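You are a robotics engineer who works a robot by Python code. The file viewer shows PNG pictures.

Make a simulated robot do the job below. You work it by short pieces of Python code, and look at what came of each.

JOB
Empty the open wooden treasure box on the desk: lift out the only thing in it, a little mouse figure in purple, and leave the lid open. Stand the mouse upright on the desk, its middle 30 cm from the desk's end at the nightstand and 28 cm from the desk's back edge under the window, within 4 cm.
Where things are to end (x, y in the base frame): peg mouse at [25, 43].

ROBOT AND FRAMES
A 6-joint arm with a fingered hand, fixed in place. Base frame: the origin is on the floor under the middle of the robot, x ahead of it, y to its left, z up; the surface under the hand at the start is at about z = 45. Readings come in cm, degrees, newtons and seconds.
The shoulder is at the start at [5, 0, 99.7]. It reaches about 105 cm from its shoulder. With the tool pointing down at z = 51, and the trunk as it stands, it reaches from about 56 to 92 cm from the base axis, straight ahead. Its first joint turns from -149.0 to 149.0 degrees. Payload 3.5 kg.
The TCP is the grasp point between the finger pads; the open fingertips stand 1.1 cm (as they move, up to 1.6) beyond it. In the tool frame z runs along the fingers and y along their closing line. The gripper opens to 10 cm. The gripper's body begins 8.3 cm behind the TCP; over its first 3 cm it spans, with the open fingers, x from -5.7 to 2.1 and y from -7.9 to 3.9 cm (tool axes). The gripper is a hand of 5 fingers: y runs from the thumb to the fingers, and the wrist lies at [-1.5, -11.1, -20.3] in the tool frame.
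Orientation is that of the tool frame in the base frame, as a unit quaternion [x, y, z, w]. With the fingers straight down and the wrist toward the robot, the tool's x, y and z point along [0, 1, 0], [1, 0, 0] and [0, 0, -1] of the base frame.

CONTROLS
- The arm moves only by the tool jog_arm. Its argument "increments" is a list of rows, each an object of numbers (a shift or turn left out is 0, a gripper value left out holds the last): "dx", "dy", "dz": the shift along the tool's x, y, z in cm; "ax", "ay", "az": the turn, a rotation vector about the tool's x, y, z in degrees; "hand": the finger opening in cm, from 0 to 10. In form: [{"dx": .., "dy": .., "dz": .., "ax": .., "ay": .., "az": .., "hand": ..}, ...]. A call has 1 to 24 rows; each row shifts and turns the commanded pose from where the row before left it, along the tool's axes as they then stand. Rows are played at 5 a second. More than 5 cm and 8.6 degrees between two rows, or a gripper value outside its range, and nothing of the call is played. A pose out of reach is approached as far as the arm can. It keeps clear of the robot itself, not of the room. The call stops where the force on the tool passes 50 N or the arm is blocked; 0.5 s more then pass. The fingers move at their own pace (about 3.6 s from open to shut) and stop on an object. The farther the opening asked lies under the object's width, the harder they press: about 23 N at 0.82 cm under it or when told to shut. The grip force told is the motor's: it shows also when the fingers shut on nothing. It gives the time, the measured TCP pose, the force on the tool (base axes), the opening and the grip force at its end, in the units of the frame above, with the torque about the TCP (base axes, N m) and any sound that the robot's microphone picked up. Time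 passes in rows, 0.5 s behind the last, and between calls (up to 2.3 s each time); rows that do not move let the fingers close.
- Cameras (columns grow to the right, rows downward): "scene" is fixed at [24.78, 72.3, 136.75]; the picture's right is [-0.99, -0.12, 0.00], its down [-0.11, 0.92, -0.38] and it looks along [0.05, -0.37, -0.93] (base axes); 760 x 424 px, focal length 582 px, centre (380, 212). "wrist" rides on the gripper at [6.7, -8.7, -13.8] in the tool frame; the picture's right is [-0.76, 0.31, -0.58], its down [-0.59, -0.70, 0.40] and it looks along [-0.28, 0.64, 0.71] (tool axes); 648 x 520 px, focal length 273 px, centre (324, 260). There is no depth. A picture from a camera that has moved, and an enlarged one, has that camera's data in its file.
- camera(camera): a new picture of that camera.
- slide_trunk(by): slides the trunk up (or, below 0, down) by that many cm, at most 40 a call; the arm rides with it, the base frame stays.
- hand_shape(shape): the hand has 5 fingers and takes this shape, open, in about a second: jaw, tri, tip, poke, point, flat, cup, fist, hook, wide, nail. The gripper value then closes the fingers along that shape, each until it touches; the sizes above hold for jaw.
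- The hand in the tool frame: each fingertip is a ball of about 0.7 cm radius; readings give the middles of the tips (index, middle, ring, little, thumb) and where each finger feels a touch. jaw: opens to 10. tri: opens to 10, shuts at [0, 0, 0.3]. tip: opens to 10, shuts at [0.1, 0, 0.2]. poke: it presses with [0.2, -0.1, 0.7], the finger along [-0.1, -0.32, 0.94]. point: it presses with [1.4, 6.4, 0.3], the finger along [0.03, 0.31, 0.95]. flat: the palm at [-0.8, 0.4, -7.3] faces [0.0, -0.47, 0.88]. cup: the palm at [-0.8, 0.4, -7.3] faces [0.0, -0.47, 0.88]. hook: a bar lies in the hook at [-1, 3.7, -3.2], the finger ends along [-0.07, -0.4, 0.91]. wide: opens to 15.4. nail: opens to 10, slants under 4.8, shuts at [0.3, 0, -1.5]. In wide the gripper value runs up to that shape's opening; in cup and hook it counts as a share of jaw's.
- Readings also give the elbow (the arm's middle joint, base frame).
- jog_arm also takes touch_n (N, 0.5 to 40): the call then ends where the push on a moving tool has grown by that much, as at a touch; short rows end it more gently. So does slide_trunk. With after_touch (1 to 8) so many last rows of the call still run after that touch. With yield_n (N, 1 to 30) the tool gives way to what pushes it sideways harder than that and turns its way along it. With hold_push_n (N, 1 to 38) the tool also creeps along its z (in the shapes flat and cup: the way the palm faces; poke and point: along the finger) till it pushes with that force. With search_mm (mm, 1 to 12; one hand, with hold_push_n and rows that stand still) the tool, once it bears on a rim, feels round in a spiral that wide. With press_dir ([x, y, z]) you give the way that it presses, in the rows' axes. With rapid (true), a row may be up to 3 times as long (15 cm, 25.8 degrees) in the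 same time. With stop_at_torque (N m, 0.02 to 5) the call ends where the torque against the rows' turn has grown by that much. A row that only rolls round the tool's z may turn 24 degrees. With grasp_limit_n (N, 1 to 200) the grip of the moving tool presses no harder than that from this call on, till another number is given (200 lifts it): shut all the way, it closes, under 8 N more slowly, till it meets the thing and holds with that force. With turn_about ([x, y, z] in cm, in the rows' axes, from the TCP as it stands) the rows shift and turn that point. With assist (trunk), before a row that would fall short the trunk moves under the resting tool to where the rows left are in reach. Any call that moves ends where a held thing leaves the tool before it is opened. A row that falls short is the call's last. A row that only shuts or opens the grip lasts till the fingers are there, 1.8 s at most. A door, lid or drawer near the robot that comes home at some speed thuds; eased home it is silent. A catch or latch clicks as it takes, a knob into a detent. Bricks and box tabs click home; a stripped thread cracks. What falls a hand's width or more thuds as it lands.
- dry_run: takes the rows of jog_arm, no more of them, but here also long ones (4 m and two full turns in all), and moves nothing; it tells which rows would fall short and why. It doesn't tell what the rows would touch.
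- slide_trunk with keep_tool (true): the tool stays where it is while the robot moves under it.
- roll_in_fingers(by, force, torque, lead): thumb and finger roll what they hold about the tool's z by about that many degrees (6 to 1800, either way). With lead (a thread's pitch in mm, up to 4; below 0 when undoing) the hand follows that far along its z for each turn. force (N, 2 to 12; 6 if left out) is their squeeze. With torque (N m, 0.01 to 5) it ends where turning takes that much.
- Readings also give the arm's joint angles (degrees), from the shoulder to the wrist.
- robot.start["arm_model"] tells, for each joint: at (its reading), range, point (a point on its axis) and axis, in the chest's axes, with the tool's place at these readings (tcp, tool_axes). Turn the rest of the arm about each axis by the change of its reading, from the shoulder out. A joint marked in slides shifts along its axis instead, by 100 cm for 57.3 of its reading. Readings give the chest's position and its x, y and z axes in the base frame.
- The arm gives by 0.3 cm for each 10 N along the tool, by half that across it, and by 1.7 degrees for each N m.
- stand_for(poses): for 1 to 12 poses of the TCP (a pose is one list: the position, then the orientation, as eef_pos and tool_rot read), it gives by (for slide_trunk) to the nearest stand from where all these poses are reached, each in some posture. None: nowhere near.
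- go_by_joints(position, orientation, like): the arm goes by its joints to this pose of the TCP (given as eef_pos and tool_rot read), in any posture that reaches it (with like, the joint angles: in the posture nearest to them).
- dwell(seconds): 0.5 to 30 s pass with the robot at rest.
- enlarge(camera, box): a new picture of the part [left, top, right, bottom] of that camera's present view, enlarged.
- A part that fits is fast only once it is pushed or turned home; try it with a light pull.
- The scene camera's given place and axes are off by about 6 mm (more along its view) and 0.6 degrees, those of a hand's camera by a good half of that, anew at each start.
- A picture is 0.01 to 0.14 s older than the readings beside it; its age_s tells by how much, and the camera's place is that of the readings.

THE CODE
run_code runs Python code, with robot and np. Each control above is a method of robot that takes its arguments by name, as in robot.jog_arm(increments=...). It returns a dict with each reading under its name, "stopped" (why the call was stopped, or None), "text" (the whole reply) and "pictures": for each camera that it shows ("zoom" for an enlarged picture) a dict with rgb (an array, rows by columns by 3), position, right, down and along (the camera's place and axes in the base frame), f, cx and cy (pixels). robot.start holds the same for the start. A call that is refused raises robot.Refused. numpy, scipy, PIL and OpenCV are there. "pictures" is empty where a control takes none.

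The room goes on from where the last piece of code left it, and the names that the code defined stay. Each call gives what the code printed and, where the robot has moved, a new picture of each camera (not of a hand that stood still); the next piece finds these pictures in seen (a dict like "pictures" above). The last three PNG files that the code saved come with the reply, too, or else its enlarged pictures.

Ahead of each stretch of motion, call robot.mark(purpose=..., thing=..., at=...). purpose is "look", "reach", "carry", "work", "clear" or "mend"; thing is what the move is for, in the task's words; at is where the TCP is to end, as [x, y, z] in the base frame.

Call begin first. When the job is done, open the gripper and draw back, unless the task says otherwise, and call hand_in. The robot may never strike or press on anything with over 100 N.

Request:
begin()

```text
The code runs in /workdir/runs/start0.
t: 0.0
eef_pos: [42.47, 45.09, 71.11]
tool_rot: [0.707, 0.708, 0.0, 0.001]
force: [-0.9, 0.2, 0.4]
wrist_torque: [0.01, 0.0, 0.0]
opening: 9.99
finger_force: 0.0
shape: jaw
fingertips: [[0.55, 5.49, -0.07], [-1.09, 5.7, 0.41], [-2.77, 5.73, 0.08], [-4.28, 5.35, -2.12], [0.02, -5.79, 0.22]]
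joint angles: [-58.6, 80.9, 0.0, 2.0, -34.8, -64.1, 69.5]
elbow: [26.48, 34.96, 93.21]
trunk travel left (down, up): [-49.2, 21.8]
chest position: [-0.02, 0.17, 99.7]
chest axes: [[1.0, 0.0, 0.0001], [0.0, 1.0, -0.0021], [-0.0001, 0.0021, 1.0]]
at 0 s; pictures: scene, wrist
```

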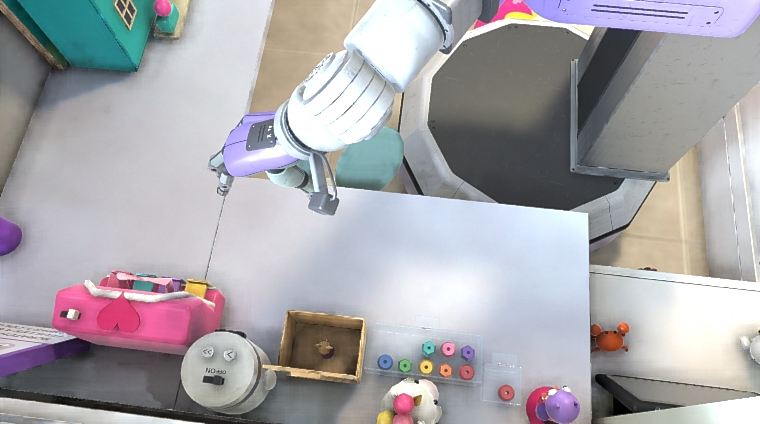

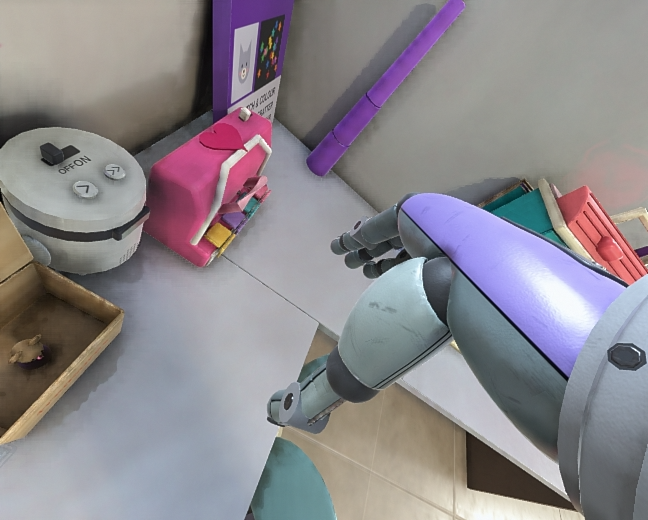

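```python
print(robot.start.keys())
for k,v in robot.start.items():
    if k not in ('pictures',): print(k, v)
for c,p in robot.start['pictures'].items():
    print(c,{k:v for k,v in p.items() if k!='rgb'})
z1=robot.enlarge(camera='scene',box=[260,290,390,400])
z2=robot.enlarge(camera='wrist',box=[0,200,200,460])
z3=robot.enlarge(camera='wrist',box=[0,310,80,390])
```

```text
dict_keys(['stopped', 'text', 't', 'eef_pos', 'tool_rot', 'force', 'wrist_torque', 'opening', 'finger_force', 'shape', 'fingertips', 'joint angles', 'elbow', 'trunk travel left (down, up)', 'chest position', 'chest axes', 'pictures', 'arm_model'])
stopped None
text t: 0.0
eef_pos: [42.47, 45.09, 71.11]
tool_rot: [0.707, 0.708, 0.0, 0.001]
force: [-0.9, 0.2, 0.4]
wrist_torque: [0.01, 0.0, 0.0]
opening: 9.99
finger_force: 0.0
shape: jaw
fingertips: [[0.55, 5.49, -0.07], [-1.09, 5.7, 0.41], [-2.77, 5.73, 0.08], [-4.28, 5.35, -2.12], [0.02, -5.79, 0.22]]
joint angles: [-58.6, 80.9, 0.0, 2.0, -34.8, -64.1, 69.5]
elbow: [26.48, 34.96, 93.21]
trunk travel left (down, up): [-49.2, 21.8]
chest position: [-0.02, 0.17, 99.7]
chest axes: [[1.0, 0.0, 0.0001], [0.0, 1.0, -0.0021], [-0.0001, 0.0021, 1.0]]
t 0.0
eef_pos [42.47, 45.09, 71.11]
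tool_rot [0.707, 0.708, 0.0, 0.001]
force [-0.9, 0.2, 0.4]
wrist_torque [0.01, 0.0, 0.0]
opening 9.99
finger_force 0.0
shape jaw
fingertips [[0.55, 5.49, -0.07], [-1.09, 5.7, 0.41], [-2.77, 5.73, 0.08], [-4.28, 5.35, -2.12], [0.02, -5.79, 0.22]]
joint angles [-58.6, 80.9, 0.0, 2.0, -34.8, -64.1, 69.5]
elbow [26.48, 34.96, 93.21]
trunk travel left (down, up) [-49.2, 21.8]
chest position [-0.02, 0.17, 99.7]
chest axes [[1.0, 0.0, 0.0001], [0.0, 1.0, -0.0021], [-0.0001, 0.0021, 1.0]]
arm_model {'at': [-58.63, 80.87, 0.0, 1.98, -34.79, -64.09, 69.52], 'range': [[-147.0, 147.0], [38.0, 138.0], [0.0, 0.0], [0.0, 19.0], [-164.0, 164.0], [-115.0, 115.0], [-172.0, 172.0]], 'point': [[5.01, -0.18, -12.97], [5.01, -0.21, 0.03], [23.51, 30.15, -5.62], [26.32, 34.75, -6.48], [26.32, 34.75, -6.48], [31.46, 43.19, -8.05], [35.37, 43.21, -13.24]], 'axis': [[-0.0001, 0.0021, -1.0], [0.8538, -0.5206, -0.0011], [0.0, 0.0, 0.0], [0.514, 0.8433, -0.1569], [0.514, 0.8433, -0.1569], [0.7483, -0.3514, 0.5626], [0.6018, 0.0028, -0.7987]], 'slides': [False, False, False, True, False, False, False], 'tcp': [42.58, 44.76, -28.34], 'tool_axes': [[-0.0003, 1.0, 0.0032], [1.0, 0.0003, 0.0], [0.0, 0.0032, -1.0]]}
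scene {'position': array([ 24.78,  72.3 , 136.75]), 'right': array([-0.9925, -0.1222,  0.    ]), 'down': array([-0.1131,  0.9192, -0.3772]), 'along': array([ 0.0461, -0.3744, -0.9261]), 'f': 582.5, 'cx': 380.0, 'cy': 212.0, 'age_s': 0.019}
wrist {'position': array([34.  , 51.69, 84.84]), 'right': array([ 0.3064, -0.7558,  0.5787]), 'down': array([-0.7016, -0.5901, -0.3993]), 'along': array([ 0.6433, -0.2837, -0.7112]), 'f': 273.0, 'cx': 324.0, 'cy': 260.0, 'age_s': 0.051}
at 0 s; pictures: 002_zoom.png, 003_zoom.png, 004_zoom.png
```

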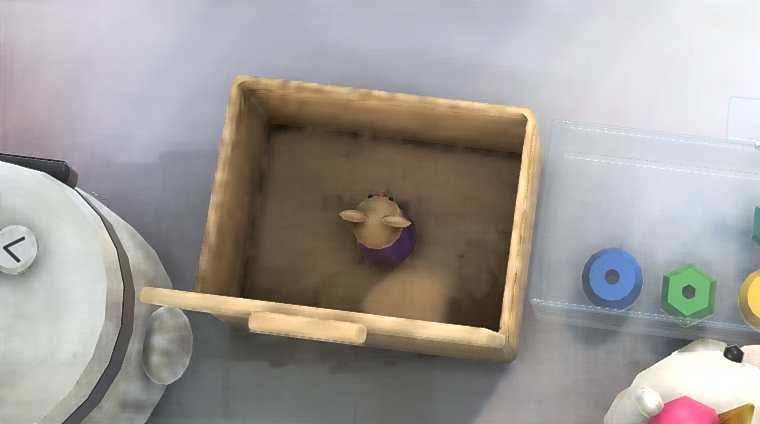

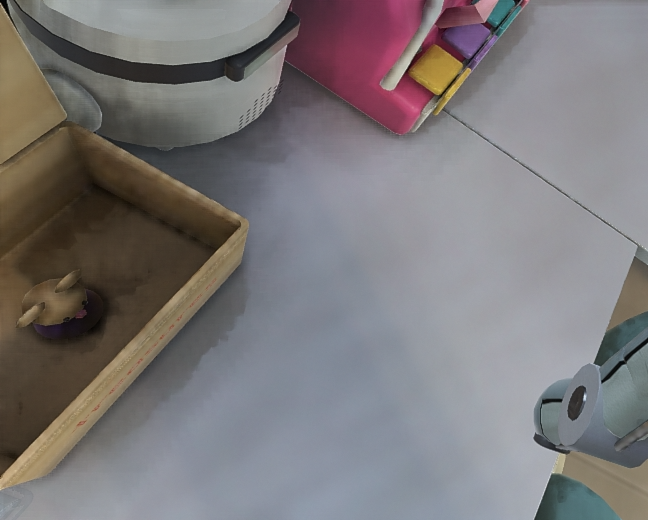

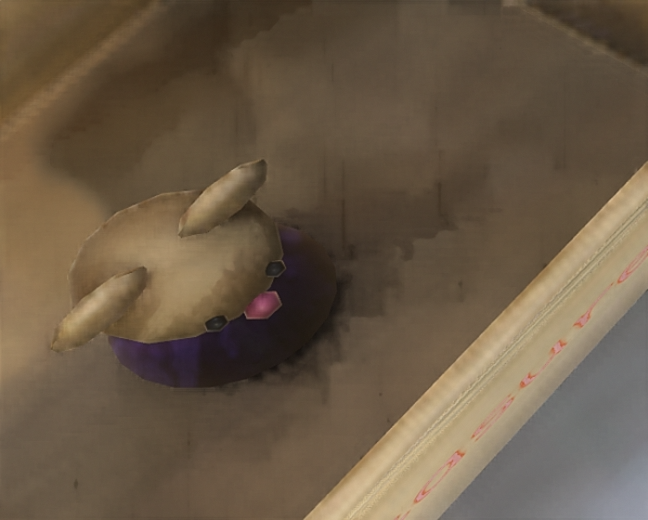

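```python
from PIL import Image
from scipy.spatial.transform import Rotation as R
def ray(p,u,v):
    d=np.array(p['along'])+np.array(p['right'])*(u-p['cx'])/p['f']+np.array(p['down'])*(v-p['cy'])/p['f']
    return np.array(p['position'],float), d/np.linalg.norm(d)
def tri(*rays):
    A=np.zeros((3,3));b=np.zeros(3)
    for o,d in rays:
        M=np.eye(3)-np.outer(d,d);A+=M;b+=M@o
    x=np.linalg.solve(A,b)
    return x.round(2),[round(float(np.linalg.norm(np.cross(x-o,d))),2) for o,d in rays]
def atz(p,u,v,z):
    o,d=ray(p,u,v);return (o+d*(z-o[2])/d[2]).round(2)
def proj(p,X):
    d=np.array(X)-np.array(p['position']);z=d@np.array(p['along'])
    return np.array([p['cx']+p['f']*(d@np.array(p['right']))/z,p['cy']+p['f']*(d@np.array(p['down']))/z])
S=robot.start['pictures']['scene'];W=robot.start['pictures']['wrist']
Z1=z1['pictures']['zoom'];Z2=z2['pictures']['zoom'];Z3=z3['pictures']['zoom']
for Z in (Z1,Z2,Z3): print({k:v for k,v in Z.items() if k!='rgb'})
print('nose',tri(ray(Z1,382,194),ray(Z3,263,305)))
print('ear +x tip',tri(ray(Z1,340,215),ray(Z3,264,162)))
print('ear -x tip',tri(ray(Z1,411,224),ray(Z3,54,347)))
print('head',tri(ray(Z1,377,222),ray(Z3,176,266)))
print('box front +x top',tri(ray(Z1,236,76),ray(Z2,247,221)))
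print('box back +x top',tri(ray(Z1,198,290),ray(Z2,68,122)))
print('desk corner',tri(ray(S,229,177),ray(W,319,323)))
for n,uv in dict(a=(588,212),b=(590,400),c=(229,177),d=(400,194),e=(178,408)).items(): print(n,atz(S,*uv,45))
z4=robot.enlarge(camera='scene',box=[300,330,350,370])
z5=robot.enlarge(camera='scene',box=[150,250,500,424])
```

```text
{'position': array([ 24.78,  72.3 , 136.75]), 'right': array([-0.9925, -0.1222,  0.    ]), 'down': array([-0.1131,  0.9192, -0.3772]), 'along': array([ 0.0461, -0.3744, -0.9261]), 'f': 2245.1, 'cx': 592.0, 'cy': -300.7, 'age_s': 0.019}
{'position': array([34.  , 51.69, 84.84]), 'right': array([ 0.3064, -0.7558,  0.5787]), 'down': array([-0.7016, -0.5901, -0.3993]), 'along': array([ 0.6433, -0.2837, -0.7112]), 'f': 546.0, 'cx': 648.0, 'cy': 120.0, 'age_s': 0.051}
{'position': array([34.  , 51.69, 84.84]), 'right': array([ 0.3064, -0.7558,  0.5787]), 'down': array([-0.7016, -0.5901, -0.3993]), 'along': array([ 0.6433, -0.2837, -0.7112]), 'f': 1774.4, 'cx': 2106.0, 'cy': -325.0, 'age_s': 0.051}
nose (array([35.21, 58.59, 49.9 ]), [0.62, 0.62])
ear +x tip (array([36.54, 59.68, 50.99]), [0.62, 0.62])
ear -x tip (array([33.88, 59.72, 50.68]), [0.65, 0.65])
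head (array([35.21, 59.67, 49.99]), [0.61, 0.61])
box front +x top (array([40.47, 55.7 , 55.43]), [0.53, 0.53])
box back +x top (array([40.55, 63.36, 54.91]), [0.55, 0.55])
desk corner (array([54.87, 33.79, 49.13]), [0.08, 0.08])
a [-5.76 30.88 45.  ]
b [-5.71 61.64 45.  ]
c [56.28 31.89 45.  ]
d [26.34 31.46 45.  ]
e [55.47 70.32 45.  ]
at 0 s; pictures: 005_zoom.png, 006_zoom.png
```

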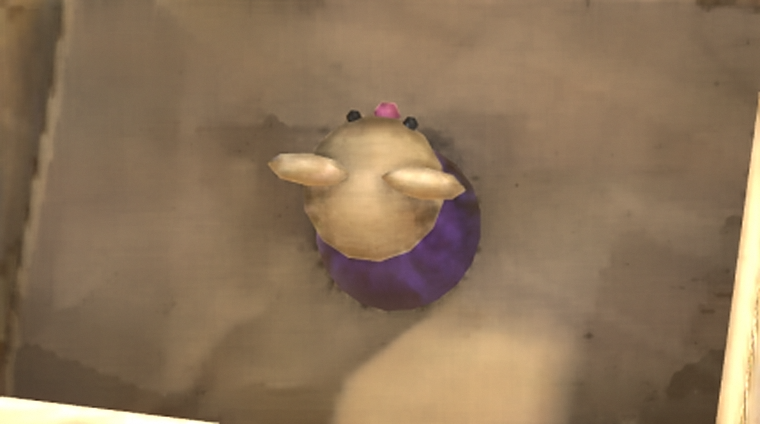

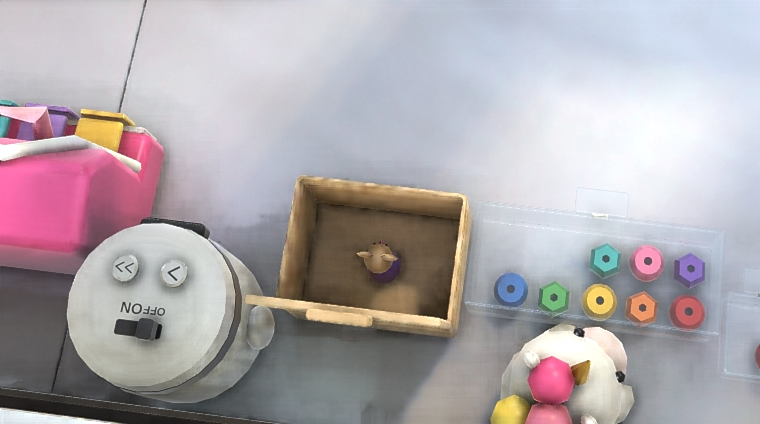

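```python
z6=robot.enlarge(camera='wrist',box=[0,240,140,352])
z7=robot.enlarge(camera='wrist',box=[0,360,120,470])
z8=robot.enlarge(camera='scene',box=[190,90,370,220])
for z in (z6,z7,z8): print({k:v for k,v in z['pictures']['zoom'].items() if k in('f','cx','cy')})
```

```text
{'f': 1263.6, 'cx': 1499.7, 'cy': 93.4}
{'f': 1290.5, 'cx': 1531.6, 'cy': -472.7}
{'f': 1899.7, 'cx': 706.2, 'cy': 397.9}
at 0 s; pictures: 007_zoom.png, 008_zoom.png, 009_zoom.png
```

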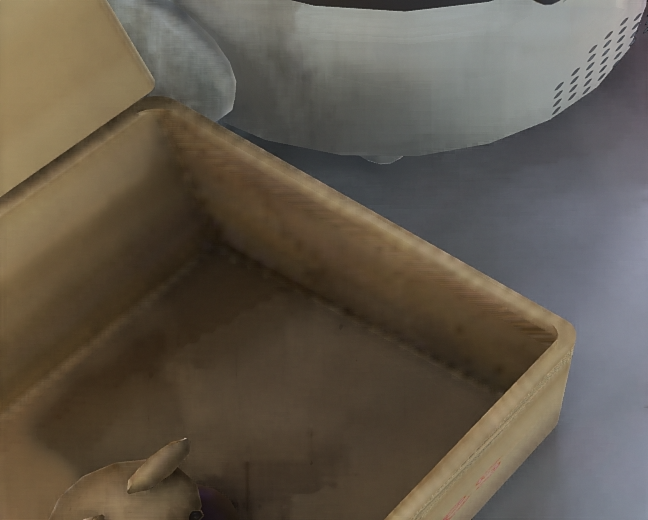

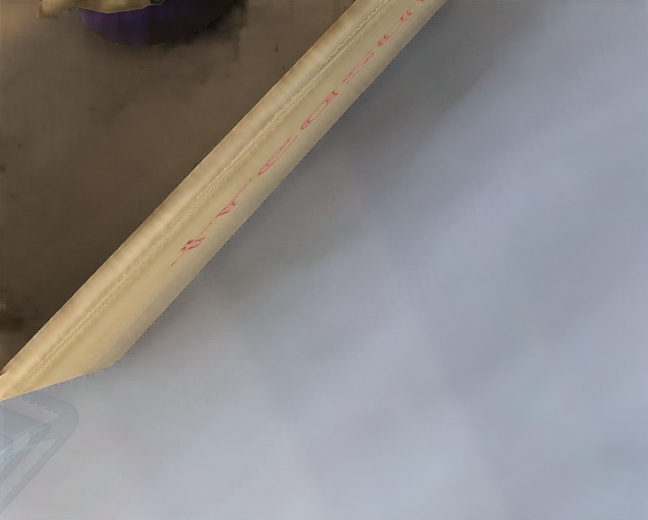

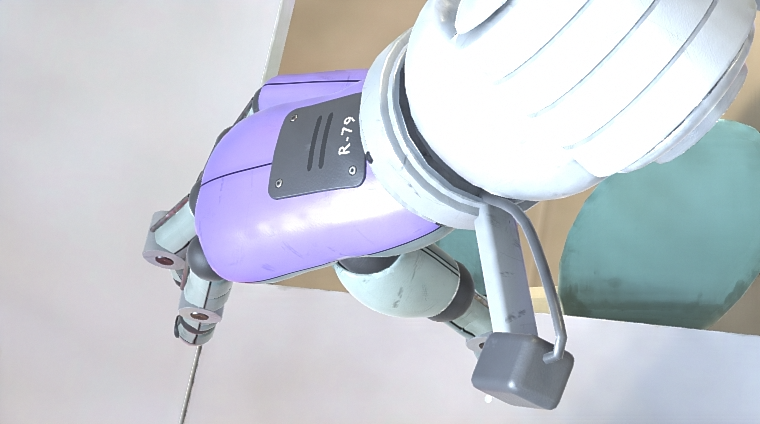

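```python
from scipy.optimize import least_squares
Z4=z4['pictures']['zoom'];Z6=z6['pictures']['zoom'];Z7=z7['pictures']['zoom'];Z8=z8['pictures']['zoom']
def adj(p,c):
    q=dict(p);Rm=R.from_rotvec(np.radians(c[3:6])).as_matrix()
    q['position']=np.array(p['position'])+c[:3]
    for k in('right','down','along'): q[k]=Rm@np.array(p[k])
    return q
def res(x):
    cs,cw=x[:6],x[6:12]
    bx,by,yaw,L,Wd,H,t,zd=x[12:20]
    pts=x[20:].reshape(-1,3)
    c,s=np.cos(np.radians(yaw)),np.sin(np.radians(yaw))
    def B(a,b,z): return np.array([bx+c*a-s*b,by+s*a+c*b,zd+z])
    r=[]
    def o(P,cc,X,uv,sg): r.extend((proj(adj(P,cc),X)-uv)/sg)
    l,w=L/2,Wd/2
    o(Z1,cs,B(l-t,-w+t,H),(243,84),3)
    o(Z1,cs,B(-l+t,-w+t,H),(528,115),3)
    o(Z1,cs,B(l-t,-w+t,t),(270,124),4)
    o(Z1,cs,B(-l,w,H),(517,363),4)
    o(Z1,cs,B(l,-w,H),(233,73),4)
    o(Z1,cs,B(-l,-w,H),(539,108),4)
    o(Z6,cw,B(l-t,-w+t,H),(557,337),4)
    o(Z6,cw,B(l-t,w-t,H),(160,108),4)
    o(Z6,cw,B(l-t,w-t,t),(218,243),5)
    o(Z6,cw,B(l,-w,0),(561,425),5)
    o(Z6,cw,B(l,-w,H),(580,328),5)
    o(Z7,cw,B(-l,-w,0),(113,368),5)
    for X,(a,b) in zip(pts,[((387,110),(263,305)),((269,163),(264,162)),((465,190),(54,347)),((354,116),(276,268)),((411,123),(217,323))]):
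        o(Z4,cs,X,a,4);o(Z3,cw,X,b,4)
    r.extend(cs[:3]/[.5,.5,.8]);r.extend(cs[3:]/.45);r.extend(cw[:3]/.3);r.extend(cw[3:]/.25)
    r.append((zd-45)/.5)
    r.append((atz(adj(S,cs),589,300,zd)[0]+5)/.5)
    return np.array(r)
def atz(p,u,v,z):
    o,d=ray(p,u,v);return (o+d*(z-o[2])/d[2])
x0=np.r_[np.zeros(12),35,59.5,0,12,9,7,.4,45,np.tile([35,59,50],5)]
sol=least_squares(res,x0);x=sol.x
np.set_printoptions(precision=2,suppress=True)
print(x[:6],x[6:12]);print(x[12:20]);print(x[20:].reshape(-1,3));print(sol.fun)
cs,cw=x[:6],x[6:12]
for z in (58,60,62,64): print(z,atz(adj(Z1,cs),141,294,z),atz(adj(Z1,cs),503,338,z))
print('body',atz(adj(Z4,cs),398,228,46),atz(adj(Z4,cs),481,228,46))
print('head',atz(adj(Z4,cs),374,189,49),atz(adj(Z4,cs),444,189,49))
```

```text
[ 0.54  0.08 -0.66  0.27 -0.32 -0.21] [-0.3  -0.03  0.33  0.04  0.07  0.11]
[35.6  60.14 -0.36 11.62  8.73  8.56  0.33 44.33]
[[35.53 58.93 49.13]
 [36.9  60.01 50.29]
 [34.17 60.05 50.26]
 [35.95 59.11 49.39]
 [35.13 59.11 49.42]]
[-1.14 -0.32  0.52  1.38  0.03  0.6  -2.48 -2.6  -0.14  0.05  0.16  0.84
  0.33  0.13 -1.37  0.43 -0.23  0.26  0.87 -1.03  1.19  1.02 -0.47  0.59
  0.24 -0.01  0.05 -0.2   0.13  0.01  0.04 -0.11  0.16 -0.01  0.03 -0.13
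  0.15 -0.    0.03 -0.12  0.38 -0.02  0.07 -0.31  1.07  0.17 -0.83  0.59
 -0.7  -0.46 -1.   -0.1   1.11  0.16  0.3   0.44 -1.33  0.59]
58 [42.13 64.58 58.  ] [29.74 64.57 58.  ]
60 [41.7  64.78 60.  ] [29.63 64.77 60.  ]
62 [41.27 64.98 62.  ] [29.52 64.97 62.  ]
64 [40.84 65.18 64.  ] [29.4  65.17 64.  ]
body [35.5  60.09 46.  ] [34.32 59.95 46.  ]
head [35.58 60.01 49.  ] [34.61 59.89 49.  ]
at 0 s; pictures: none, as the robot has not moved
```

```python
z9=robot.enlarge(camera='wrist',box=[315,185,455,297])
z10=robot.enlarge(camera='wrist',box=[250,250,480,440])
z11=robot.enlarge(camera='scene',box=[195,135,325,208])
```

```text
at 0 s; pictures: 010_zoom.png, 011_zoom.png, 012_zoom.png
```

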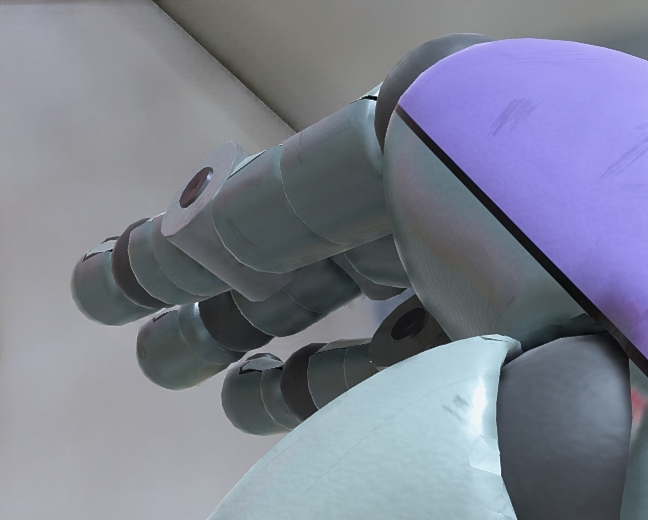

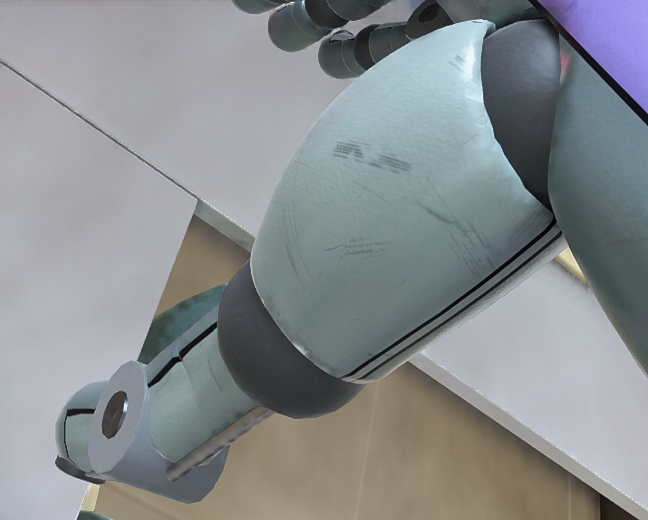

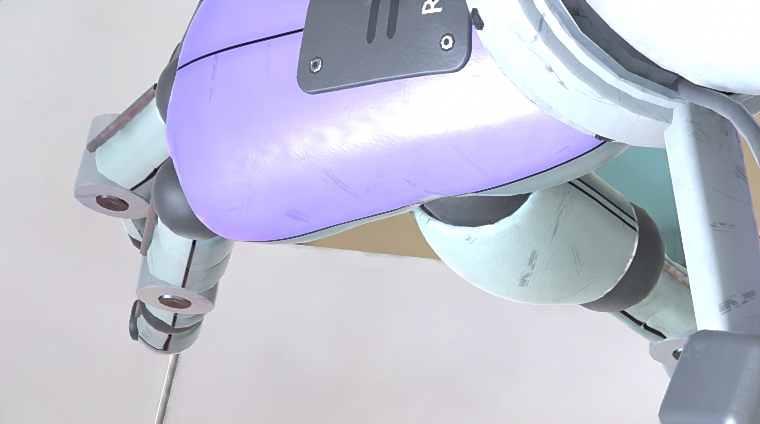

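```python
z12=robot.enlarge(camera='scene',box=[340,330,510,424])
for z in (45,50,55,60,65): print(z, atz(adj(S,cs),411,405,z), atz(adj(S,cs),402,404,z))
```

```text
45 [21.97 66.21 45.  ] [23.31 66.22 45.  ]
50 [22.15 66.55 50.  ] [23.42 66.56 50.  ]
55 [22.33 66.88 55.  ] [23.53 66.9  55.  ]
60 [22.52 67.22 60.  ] [23.64 67.24 60.  ]
65 [22.7  67.56 65.  ] [23.75 67.58 65.  ]
at 0 s; pictures: 013_zoom.png
```

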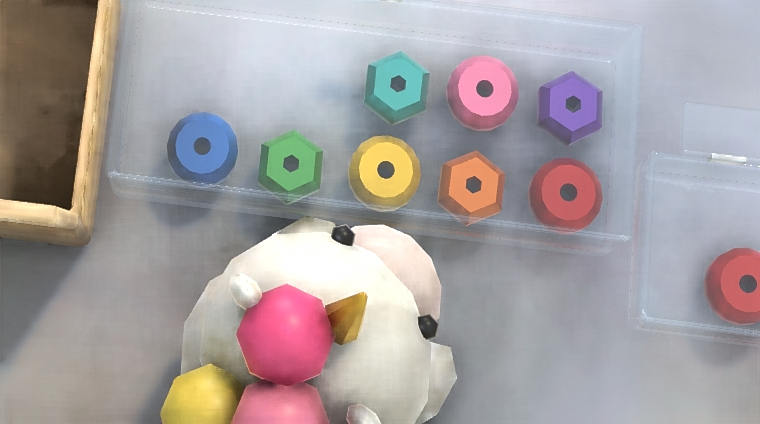

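```python
Z9=z9['pictures']['zoom'];Z10=z10['pictures']['zoom'];Z11=z11['pictures']['zoom']
p0=np.array(robot.start['eef_pos']);R0=R.from_quat(robot.start['tool_rot'])
def tt(a,ua,b,ub):
    X,e=tri(ray(adj(a,cw),*ua),ray(adj(b,cs),*ub));return R0.inv().apply(X-p0),e
print('idx tip',tt(Z9,(108,285),Z11,(168,322)))
print('idx pip hub',tt(Z9,(196,187),Z11,(174,300)))
print('idx mcp',tt(Z9,(455,115),Z11,(195,200)))
print('th ip hub',tt(Z10,(114,414),Z11,(682,353)))
print('th mcp',tt(Z10,(298,335),Z11,(610,258)))
print('th cmc',tt(Z10,(590,120),Z11,(480,190)))
for f in robot.start['fingertips']:
    X=p0+R0.apply(f);print(proj(Z9,X),proj(adj(Z9,cw),X),proj(Z10,X),proj(Z11,X),proj(adj(Z11,cs),X))
Rd=R.from_matrix(np.array([[0,1,0],[1,0,0],[0,0,-1]]).T)
def ori(yaw,tilty=0,tiltx=0): return R.from_euler('z',yaw,degrees=True)*Rd*R.from_euler('y',tilty,degrees=True)*R.from_euler('x',tiltx,degrees=True)
def row(pa,Ra,pb,Rb):
    d=Ra.inv().apply(np.array(pb)-pa);a=(Ra.inv()*Rb).as_rotvec(degrees=True)
    return dict(zip(('dx','dy','dz','ax','ay','az'),map(float,np.r_[d,a])))
for yaw in (0,25,40):
    Rg=ori(yaw,0)
    P=[p0,[35.5,60,58],[35.5,60,48.5],[35.5,60,59],[25,43,57],[25,43,48]];Rs=[R0]+[Rg]*5
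    print(yaw,robot.dry_run(increments=[row(np.array(P[i]),Rs[i],P[i+1],Rs[i+1]) for i in range(5)])['text'])
```

```text
idx tip (array([ 0.68,  5.6 , -0.29]), [0.18, 0.18])
idx pip hub (array([ 1.68,  4.29, -3.99]), [0.2, 0.2])
idx mcp (array([ 1.22,  2.88, -8.02]), [0.26, 0.26])
th ip hub (array([ 1.36, -5.94, -3.16]), [0.24, 0.24])
th mcp (array([ 0.81, -4.8 , -6.21]), [0.25, 0.25])
th cmc (array([  1.51,  -3.27, -10.57]), [0.44, 0.44])
[100.08 299.81] [ 94.03 295.53] [246.32  -1.04] [146.03 334.54] [178.36 312.88]
[158.41 361.67] [151.55 356.49] [280.8   35.54] [159.15 273.39] [190.89 251.39]
[243.06 410.39] [234.67 404.47] [330.85  64.35] [171.23 196.8 ] [202.45 174.2 ]
[400.33 432.02] [388.12 425.43] [423.84  77.13] [178.91  89.  ] [209.84  65.17]
[-171.08 1056.4 ] [-174.13 1026.52] [ 85.99 446.3 ] [676.71 376.39] [713.03 351.99]
0 would fall short: row 4, 5 (row 4: joint 3 at its end (1 is at the shoulder); short by 0.6 cm and 0.0 degrees; no clear posture reaches the last pose from here; with assist the robot looks for a place from which the rows are in reach)
fingertips at the last pose, as now bent (base frame): [[30.6, 43.5, 48.1], [30.8, 41.8, 47.6], [30.8, 40.1, 48.0], [30.4, 38.6, 50.1], [19.3, 43.0, 47.8]]
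25 would fall short: row 4, 5 (row 4: joint 3 at its end (1 is at the shoulder); short by 5.1 cm and 0.0 degrees; no clear posture reaches the last pose from here; with assist the robot looks for a place from which the rows are in reach)
fingertips at the last pose, as now bent (base frame): [[29.8, 45.8, 48.1], [30.7, 44.4, 47.7], [31.4, 42.8, 48.0], [31.7, 41.3, 50.1], [19.8, 40.5, 47.8]]
40 would fall short: row 2, 4, 5 (row 2: the arm would meet the robot's body; short by 0.7 cm and 0.0 degrees; no clear posture reaches the last pose from here; with assist the robot looks for a place from which the rows are in reach)
fingertips at the last pose, as now bent (base frame): [[28.9, 46.9, 48.1], [30.1, 45.8, 47.7], [31.2, 44.5, 48.1], [31.9, 43.0, 50.1], [20.6, 39.2, 47.8]]
at 0 s; pictures: scene, wrist
```

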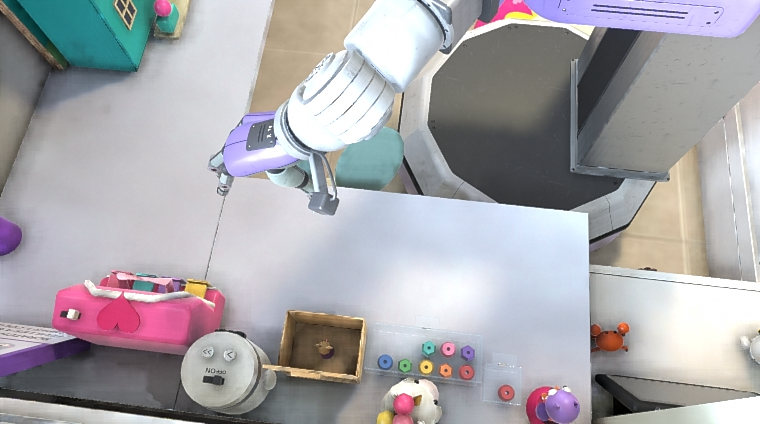

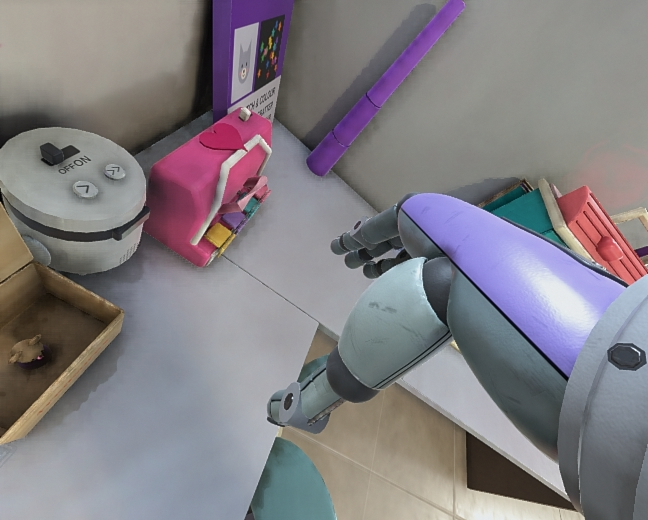

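```python
for yaw,yp in ((25,-10),(30,-10),(35,-10),(30,-20),(30,-30)):
    Rg=ori(yaw,0);Rp=ori(yp)
    P=[p0,[35.5,60,58],[35.5,60,47.5],[35.5,60,59],[30,50,58],[25,43,53],[25,43,47]];Rs=[R0]+[Rg]*3+[ori((yaw+yp)/2)]+[Rp]*2
    print(yaw,yp,robot.dry_run(increments=[row(np.array(P[i]),Rs[i],P[i+1],Rs[i+1]) for i in range(6)])['text'].split('\n')[0])
Rg=ori(30)
print(robot.stand_for(poses=[list(p)+list(Rg.as_quat()) for p in ([35.5,60,58],[35.5,60,47.5],[25,43,54],[25,43,47])])['text'])
```

```text
25 -10 would fall short: row 2, 5, 6 (row 2: the arm would meet the robot's body; short by 1.0 cm and 0.0 degrees; the last pose is in reach with the trunk moved by -10.0 cm; with assist the robot looks for a place from which the rows are in reach)
30 -10 would fall short: row 2, 5, 6 (row 2: the arm would meet the robot's body; short by 1.3 cm and 0.0 degrees; the last pose is in reach with the trunk moved by -10.0 cm; with assist the robot looks for a place from which the rows are in reach)
35 -10 would fall short: row 2, 5, 6 (row 2: the arm would meet the robot's body; short by 1.6 cm and 0.0 degrees; the last pose is in reach with the trunk moved by -10.0 cm; with assist the robot looks for a place from which the rows are in reach)
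30 -20 would fall short: row 2, 5, 6 (row 2: the arm would meet the robot's body; short by 1.3 cm and 0.0 degrees; the last pose is in reach with the trunk moved by -10.0 cm; with assist the robot looks for a place from which the rows are in reach)
30 -30 would fall short: row 2, 6 (row 2: the arm would meet the robot's body; short by 1.3 cm and 0.0 degrees; the last pose is in reach with the trunk moved by -10.0 cm; with assist the robot looks for a place from which the rows are in reach)
by: None
at 0 s; pictures: scene, wrist
```

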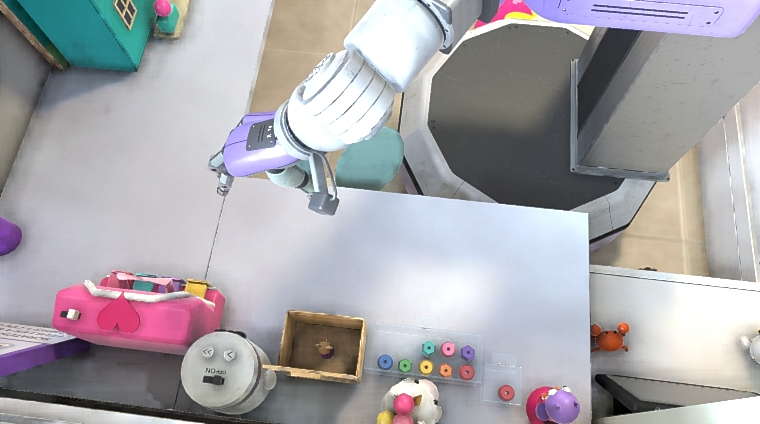

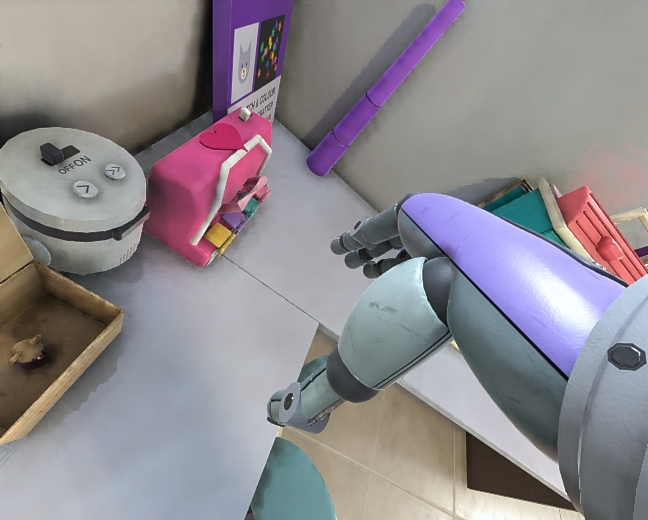

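```python
Rg=ori(33);Rp=ori(-20)
print(robot.stand_for(poses=[list(p)+list(Q.as_quat()) for p,Q in (([35.5,60,58],Rg),([35.5,60,47.5],Rg),([25,43,53],Rp),([25,43,47],Rp))])['text'])
```

```text
by: -10.0
at 0 s; pictures: scene, wrist
```

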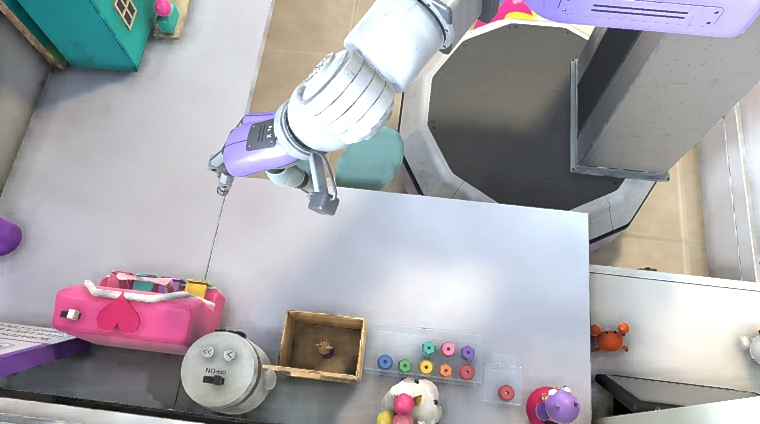

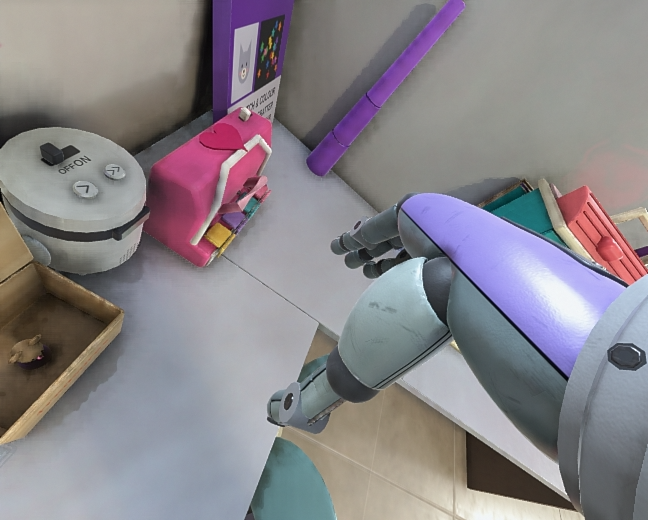

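```python
robot.mark(purpose='reach',thing='peg mouse',at=[35.5,60,48])
r=robot.hand_shape(shape='tri');print(r['text'])
r=robot.slide_trunk(by=-10);print(r['text'])
last=r
```

```text
t: 0.9
eef_pos: [42.47, 45.07, 71.14]
tool_rot: [0.707, 0.708, 0.0, 0.001]
force: [0.1, 0.9, -0.5]
wrist_torque: [0.01, 0.0, 0.01]
opening: 9.97
finger_force: 0.1
shape: tri
fingertips: [[0.95, 5.46, 0.0], [-0.86, 5.69, 0.41], [-2.39, -1.53, -3.51], [-3.44, -1.43, -4.08], [0.02, -5.79, 0.22]]
joint angles: [-58.6, 80.9, 0.0, 2.0, -34.8, -64.2, 69.5]
elbow: [26.48, 34.96, 93.21]
trunk travel left (down, up): [-49.2, 21.8]
chest position: [-0.01, 0.18, 99.7]
chest axes: [[1.0, 0.0, 0.0001], [0.0, 1.0, -0.0021], [-0.0001, 0.0021, 1.0]]
t: 2.7
eef_pos: [42.51, 45.02, 61.19]
tool_rot: [0.707, 0.708, 0.0, 0.001]
force: [0.1, -0.3, 0.4]
wrist_torque: [-0.02, -0.02, 0.0]
opening: 9.97
finger_force: 0.1
shape: tri
fingertips: [[0.95, 5.46, 0.0], [-0.86, 5.69, 0.41], [-2.4, -1.68, -4.18], [-3.42, -1.56, -4.89], [0.02, -5.79, 0.22]]
joint angles: [-58.7, 80.7, 0.0, 2.0, -34.9, -64.0, 69.6]
elbow: [26.39, 34.88, 83.24]
trunk travel left (down, up): [-39.2, 31.8]
chest position: [0.0, 0.14, 89.76]
chest axes: [[1.0, 0.0, 0.0001], [0.0, 1.0, -0.0021], [-0.0001, 0.0021, 1.0]]
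at 3 s; pictures: scene, wrist
```

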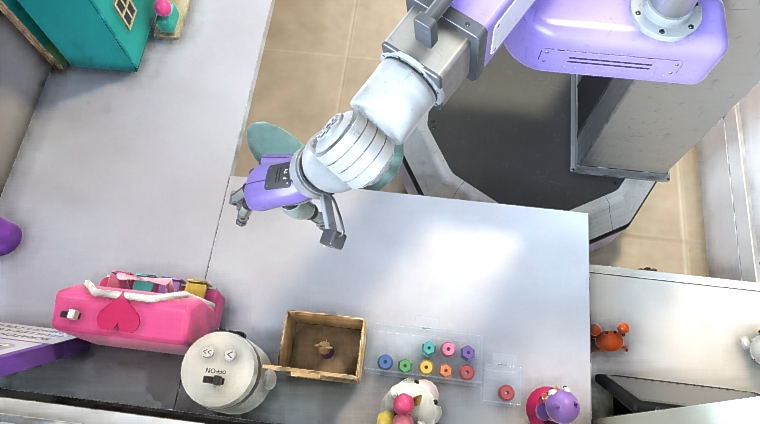

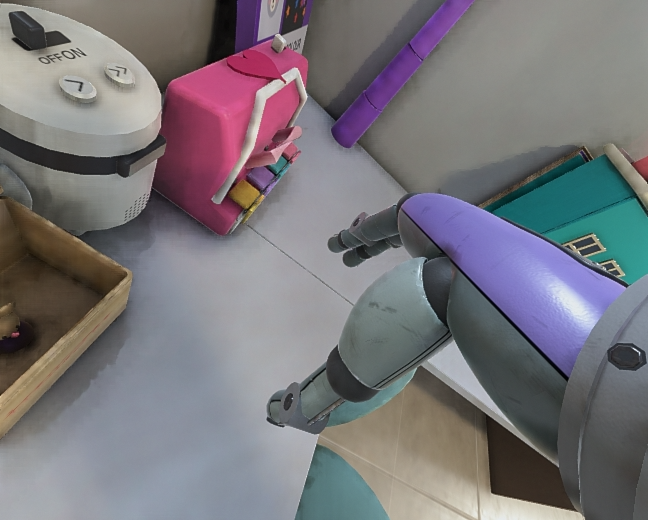

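```python
W1=seen['wrist'];S1=seen['scene'];r1=last
print('cooker btn',tri(ray(W,115,171),ray(W1,119,73),ray(adj(S,cs),207,351)))
print('rim',tri(ray(W,123.5,310.5),ray(W1,131,273)))
print('nose',tri(ray(Z3,263,305),ray(W1,15,334.5)))
def handpts(op):
    h=op/2+.7
    ch=[[(1,2.8,-7.9,1.1),(0.95,(2.8+h)/2+.3,-3.9,1.1),(0.9,h,0.2,.7)],
        [(-1,3.1,-7.8,1.1),(-1,(3.1+h)/2+1.5,-3.6,1.1),(-.85,h,.4,.7)],
        [(-2.9,2.7,-8,1.1),(-2.7,2.2,-3.7,1.05),(-2.5,-.1,-3.2,.8),(-2.4,-1.7,-4.2,.7)],
        [(-4.7,2.1,-8.3,1.1),(-4.1,1.6,-4.7,1.),(-3.7,-.2,-4.2,.75),(-3.4,-1.56,-4.9,.7)],
        [(.7,-3.2,-10.3,1.9),(.4,-2.2-.45*h,-6,1.5),(.2,-1.9-.68*h,-2.9,1.15),(0,-h,.3,.8)],
        [(1.2,2.6,-8.6,1.3),(.9,-3.5,-12.5,1.5)]]
    out=[]
    for c in ch:
        c=np.array(c)
        for a,b in zip(c[:-1],c[1:]): out+= [a+(b-a)*t for t in np.linspace(0,1,8)]
    return np.array(out)
bxs={'front':([29.8,55.78,44],[41.4,56.1,53.1]),'back':([29.8,64.17,44],[41.4,64.5,53.1]),'-x':([29.8,55.8,44],[30.12,64.5,53.1]),'+x':([41.08,55.8,44],[41.4,64.5,53.1]),'lid':([29.8,64.5,53],[41.4,65.2,62.5])}
def clr(p,Q,op):
    H=handpts(op);X=Q.apply(H[:,:3])+p;o={}
    for k,(a,b) in bxs.items():
        d=np.linalg.norm(np.maximum(np.maximum(a-X,X-b),0),axis=1)-H[:,3];o[k]=round(float(d.min()),2)
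    return o
for yaw in (15,25,33,40):
    for ty in (0,-5,-10):
        print(yaw,ty,[clr(np.array([35.55,60.05,z]),ori(yaw,ty),4) for z in (48.6,47.8)])
```

```text
cooker btn (array([49.48, 63.66, 59.67]), [0.16, 0.04, 0.15])
rim (array([41.8 , 56.12, 52.04]), [0.04, 0.04])
nose (array([35.82, 58.91, 48.94]), [0.05, 0.05])
15 0 [{'front': -0.55, 'back': 1.31, '-x': 0.57, '+x': -0.08, 'lid': 1.32}, {'front': -0.67, 'back': 1.31, '-x': 0.55, '+x': -0.08, 'lid': 1.32}]
15 -5 [{'front': -0.08, 'back': 0.94, '-x': 0.47, '+x': 0.0, 'lid': 0.6}, {'front': -0.19, 'back': 0.86, '-x': 0.43, '+x': 0.0, 'lid': 0.6}]
15 -10 [{'front': 0.37, 'back': 0.51, '-x': 0.36, '+x': 0.09, 'lid': -0.11}, {'front': 0.25, 'back': 0.39, '-x': 0.3, '+x': 0.09, 'lid': -0.11}]
25 0 [{'front': -0.37, 'back': 0.87, '-x': 0.73, '+x': 0.02, 'lid': 0.96}, {'front': -0.49, 'back': 0.87, '-x': 0.7, '+x': 0.02, 'lid': 0.96}]
25 -5 [{'front': 0.07, 'back': 0.53, '-x': 0.56, '+x': 0.15, 'lid': 0.29}, {'front': -0.09, 'back': 0.47, '-x': 0.49, '+x': 0.15, 'lid': 0.29}]
25 -10 [{'front': 0.51, 'back': 0.14, '-x': 0.39, '+x': 0.29, 'lid': -0.37}, {'front': 0.33, 'back': 0.03, '-x': 0.28, '+x': 0.29, 'lid': -0.37}]
33 0 [{'front': -0.28, 'back': 0.56, '-x': 0.94, '+x': 0.2, 'lid': 0.73}, {'front': -0.45, 'back': 0.56, '-x': 0.89, '+x': 0.2, 'lid': 0.73}]
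33 -5 [{'front': 0.17, 'back': 0.25, '-x': 0.71, '+x': 0.37, 'lid': 0.1}, {'front': -0.08, 'back': 0.21, '-x': 0.62, '+x': 0.37, 'lid': 0.1}]
33 -10 [{'front': 0.62, 'back': -0.09, '-x': 0.48, '+x': 0.54, 'lid': -0.51}, {'front': 0.31, 'back': -0.2, '-x': 0.36, '+x': 0.54, 'lid': -0.51}]
40 0 [{'front': -0.18, 'back': 0.33, '-x': 1.16, '+x': 0.42, 'lid': 0.56}, {'front': -0.36, 'back': 0.33, '-x': 1.1, '+x': 0.42, 'lid': 0.56}]
40 -5 [{'front': 0.25, 'back': 0.05, '-x': 0.9, '+x': 0.62, 'lid': -0.01}, {'front': -0.02, 'back': 0.03, '-x': 0.79, '+x': 0.62, 'lid': -0.01}]
40 -10 [{'front': 0.68, 'back': -0.24, '-x': 0.61, '+x': 0.83, 'lid': -0.57}, {'front': 0.34, 'back': -0.35, '-x': 0.47, '+x': 0.83, 'lid': -0.57}]
at 3 s; pictures: none, as the robot has not moved
```

```python
from scipy.spatial.transform import Slerp
def cur(r): return np.array(r['eef_pos'],float),R.from_quat(r['tool_rot'])
def rows_from(poses,hand=None):
    out=[]
    for i in range(len(poses)-1):
        d=row(np.array(poses[i][0]),poses[i][1],poses[i+1][0],poses[i+1][1])
        if hand is not None: d['hand']=float(hand[i] if np.ndim(hand) else hand)
        out.append(d)
    return out
def line(pa,Ra,pb,Rb,n,ease=True):
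    t=np.linspace(0,1,n+1)
    if ease: t=t*t*(3-2*t)
    sl=Slerp([0,1],R.concatenate([Ra,Rb]))
    return [(np.array(pa)+(np.array(pb)-pa)*s,sl(s)) for s in t]
pa,Ra=cur(last)
Rg=ori(28,-4);pc=np.array([35.6,59.9,56.5])
rows=rows_from(line(pa,Ra,pc,Rg,13),hand=np.maximum(4,10-0.6*np.arange(1,14)))
d=robot.dry_run(increments=rows);print(d['text'])
if 'would fall short' not in d['text']:
    last=robot.jog_arm(increments=rows);print(last['text']);Rc=Rg
```

```text
every row is in reach
fingertips at the last pose, as now bent (base frame): [[40.1, 63.2, 56.4], [41.1, 61.7, 56.1], [35.2, 57.2, 60.7], [35.7, 56.4, 61.6], [30.6, 57.1, 56.2]]
t: 6.5
eef_pos: [35.7, 59.92, 56.47]
tool_rot: [0.514, 0.857, -0.017, 0.03]
force: [0.1, -0.2, -0.2]
wrist_torque: [-0.02, -0.03, 0.02]
opening: 3.94
finger_force: 0.0
shape: tri
fingertips: [[0.92, 2.66, 0.41], [-0.88, 2.74, 0.45], [-2.4, -1.68, -4.18], [-3.32, -1.59, -4.97], [-0.04, -2.79, 0.23]]
joint angles: [-68.9, 77.6, 0.0, 6.7, -32.3, -54.4, 53.2]
elbow: [22.28, 45.48, 78.81]
joints allow a turn about the tool's z of: [110.0, -180.0]
trunk travel left (down, up): [-39.2, 31.8]
chest position: [-0.01, 0.16, 89.76]
chest axes: [[1.0, 0.0, 0.0002], [0.0, 1.0, -0.0023], [-0.0002, 0.0023, 1.0]]
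at 7 s; pictures: scene, wrist
```

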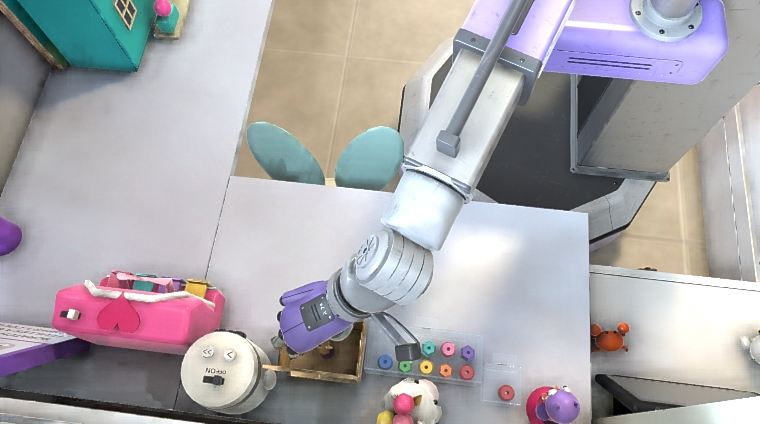

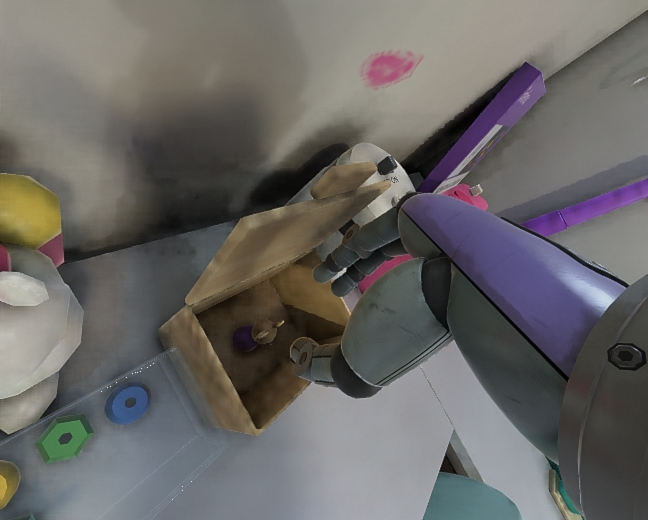

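```python
W2=seen['wrist'];S2=seen['scene'];r2=last
ZA=robot.enlarge(camera='wrist',box=[220,300,310,372])['pictures']['zoom']
ZB=robot.enlarge(camera='wrist',box=[150,230,410,440])['pictures']['zoom']
ZC=robot.enlarge(camera='scene',box=[255,270,465,410])['pictures']['zoom']
```

```text
at 7 s; pictures: 033_zoom.png, 034_zoom.png, 035_zoom.png
```

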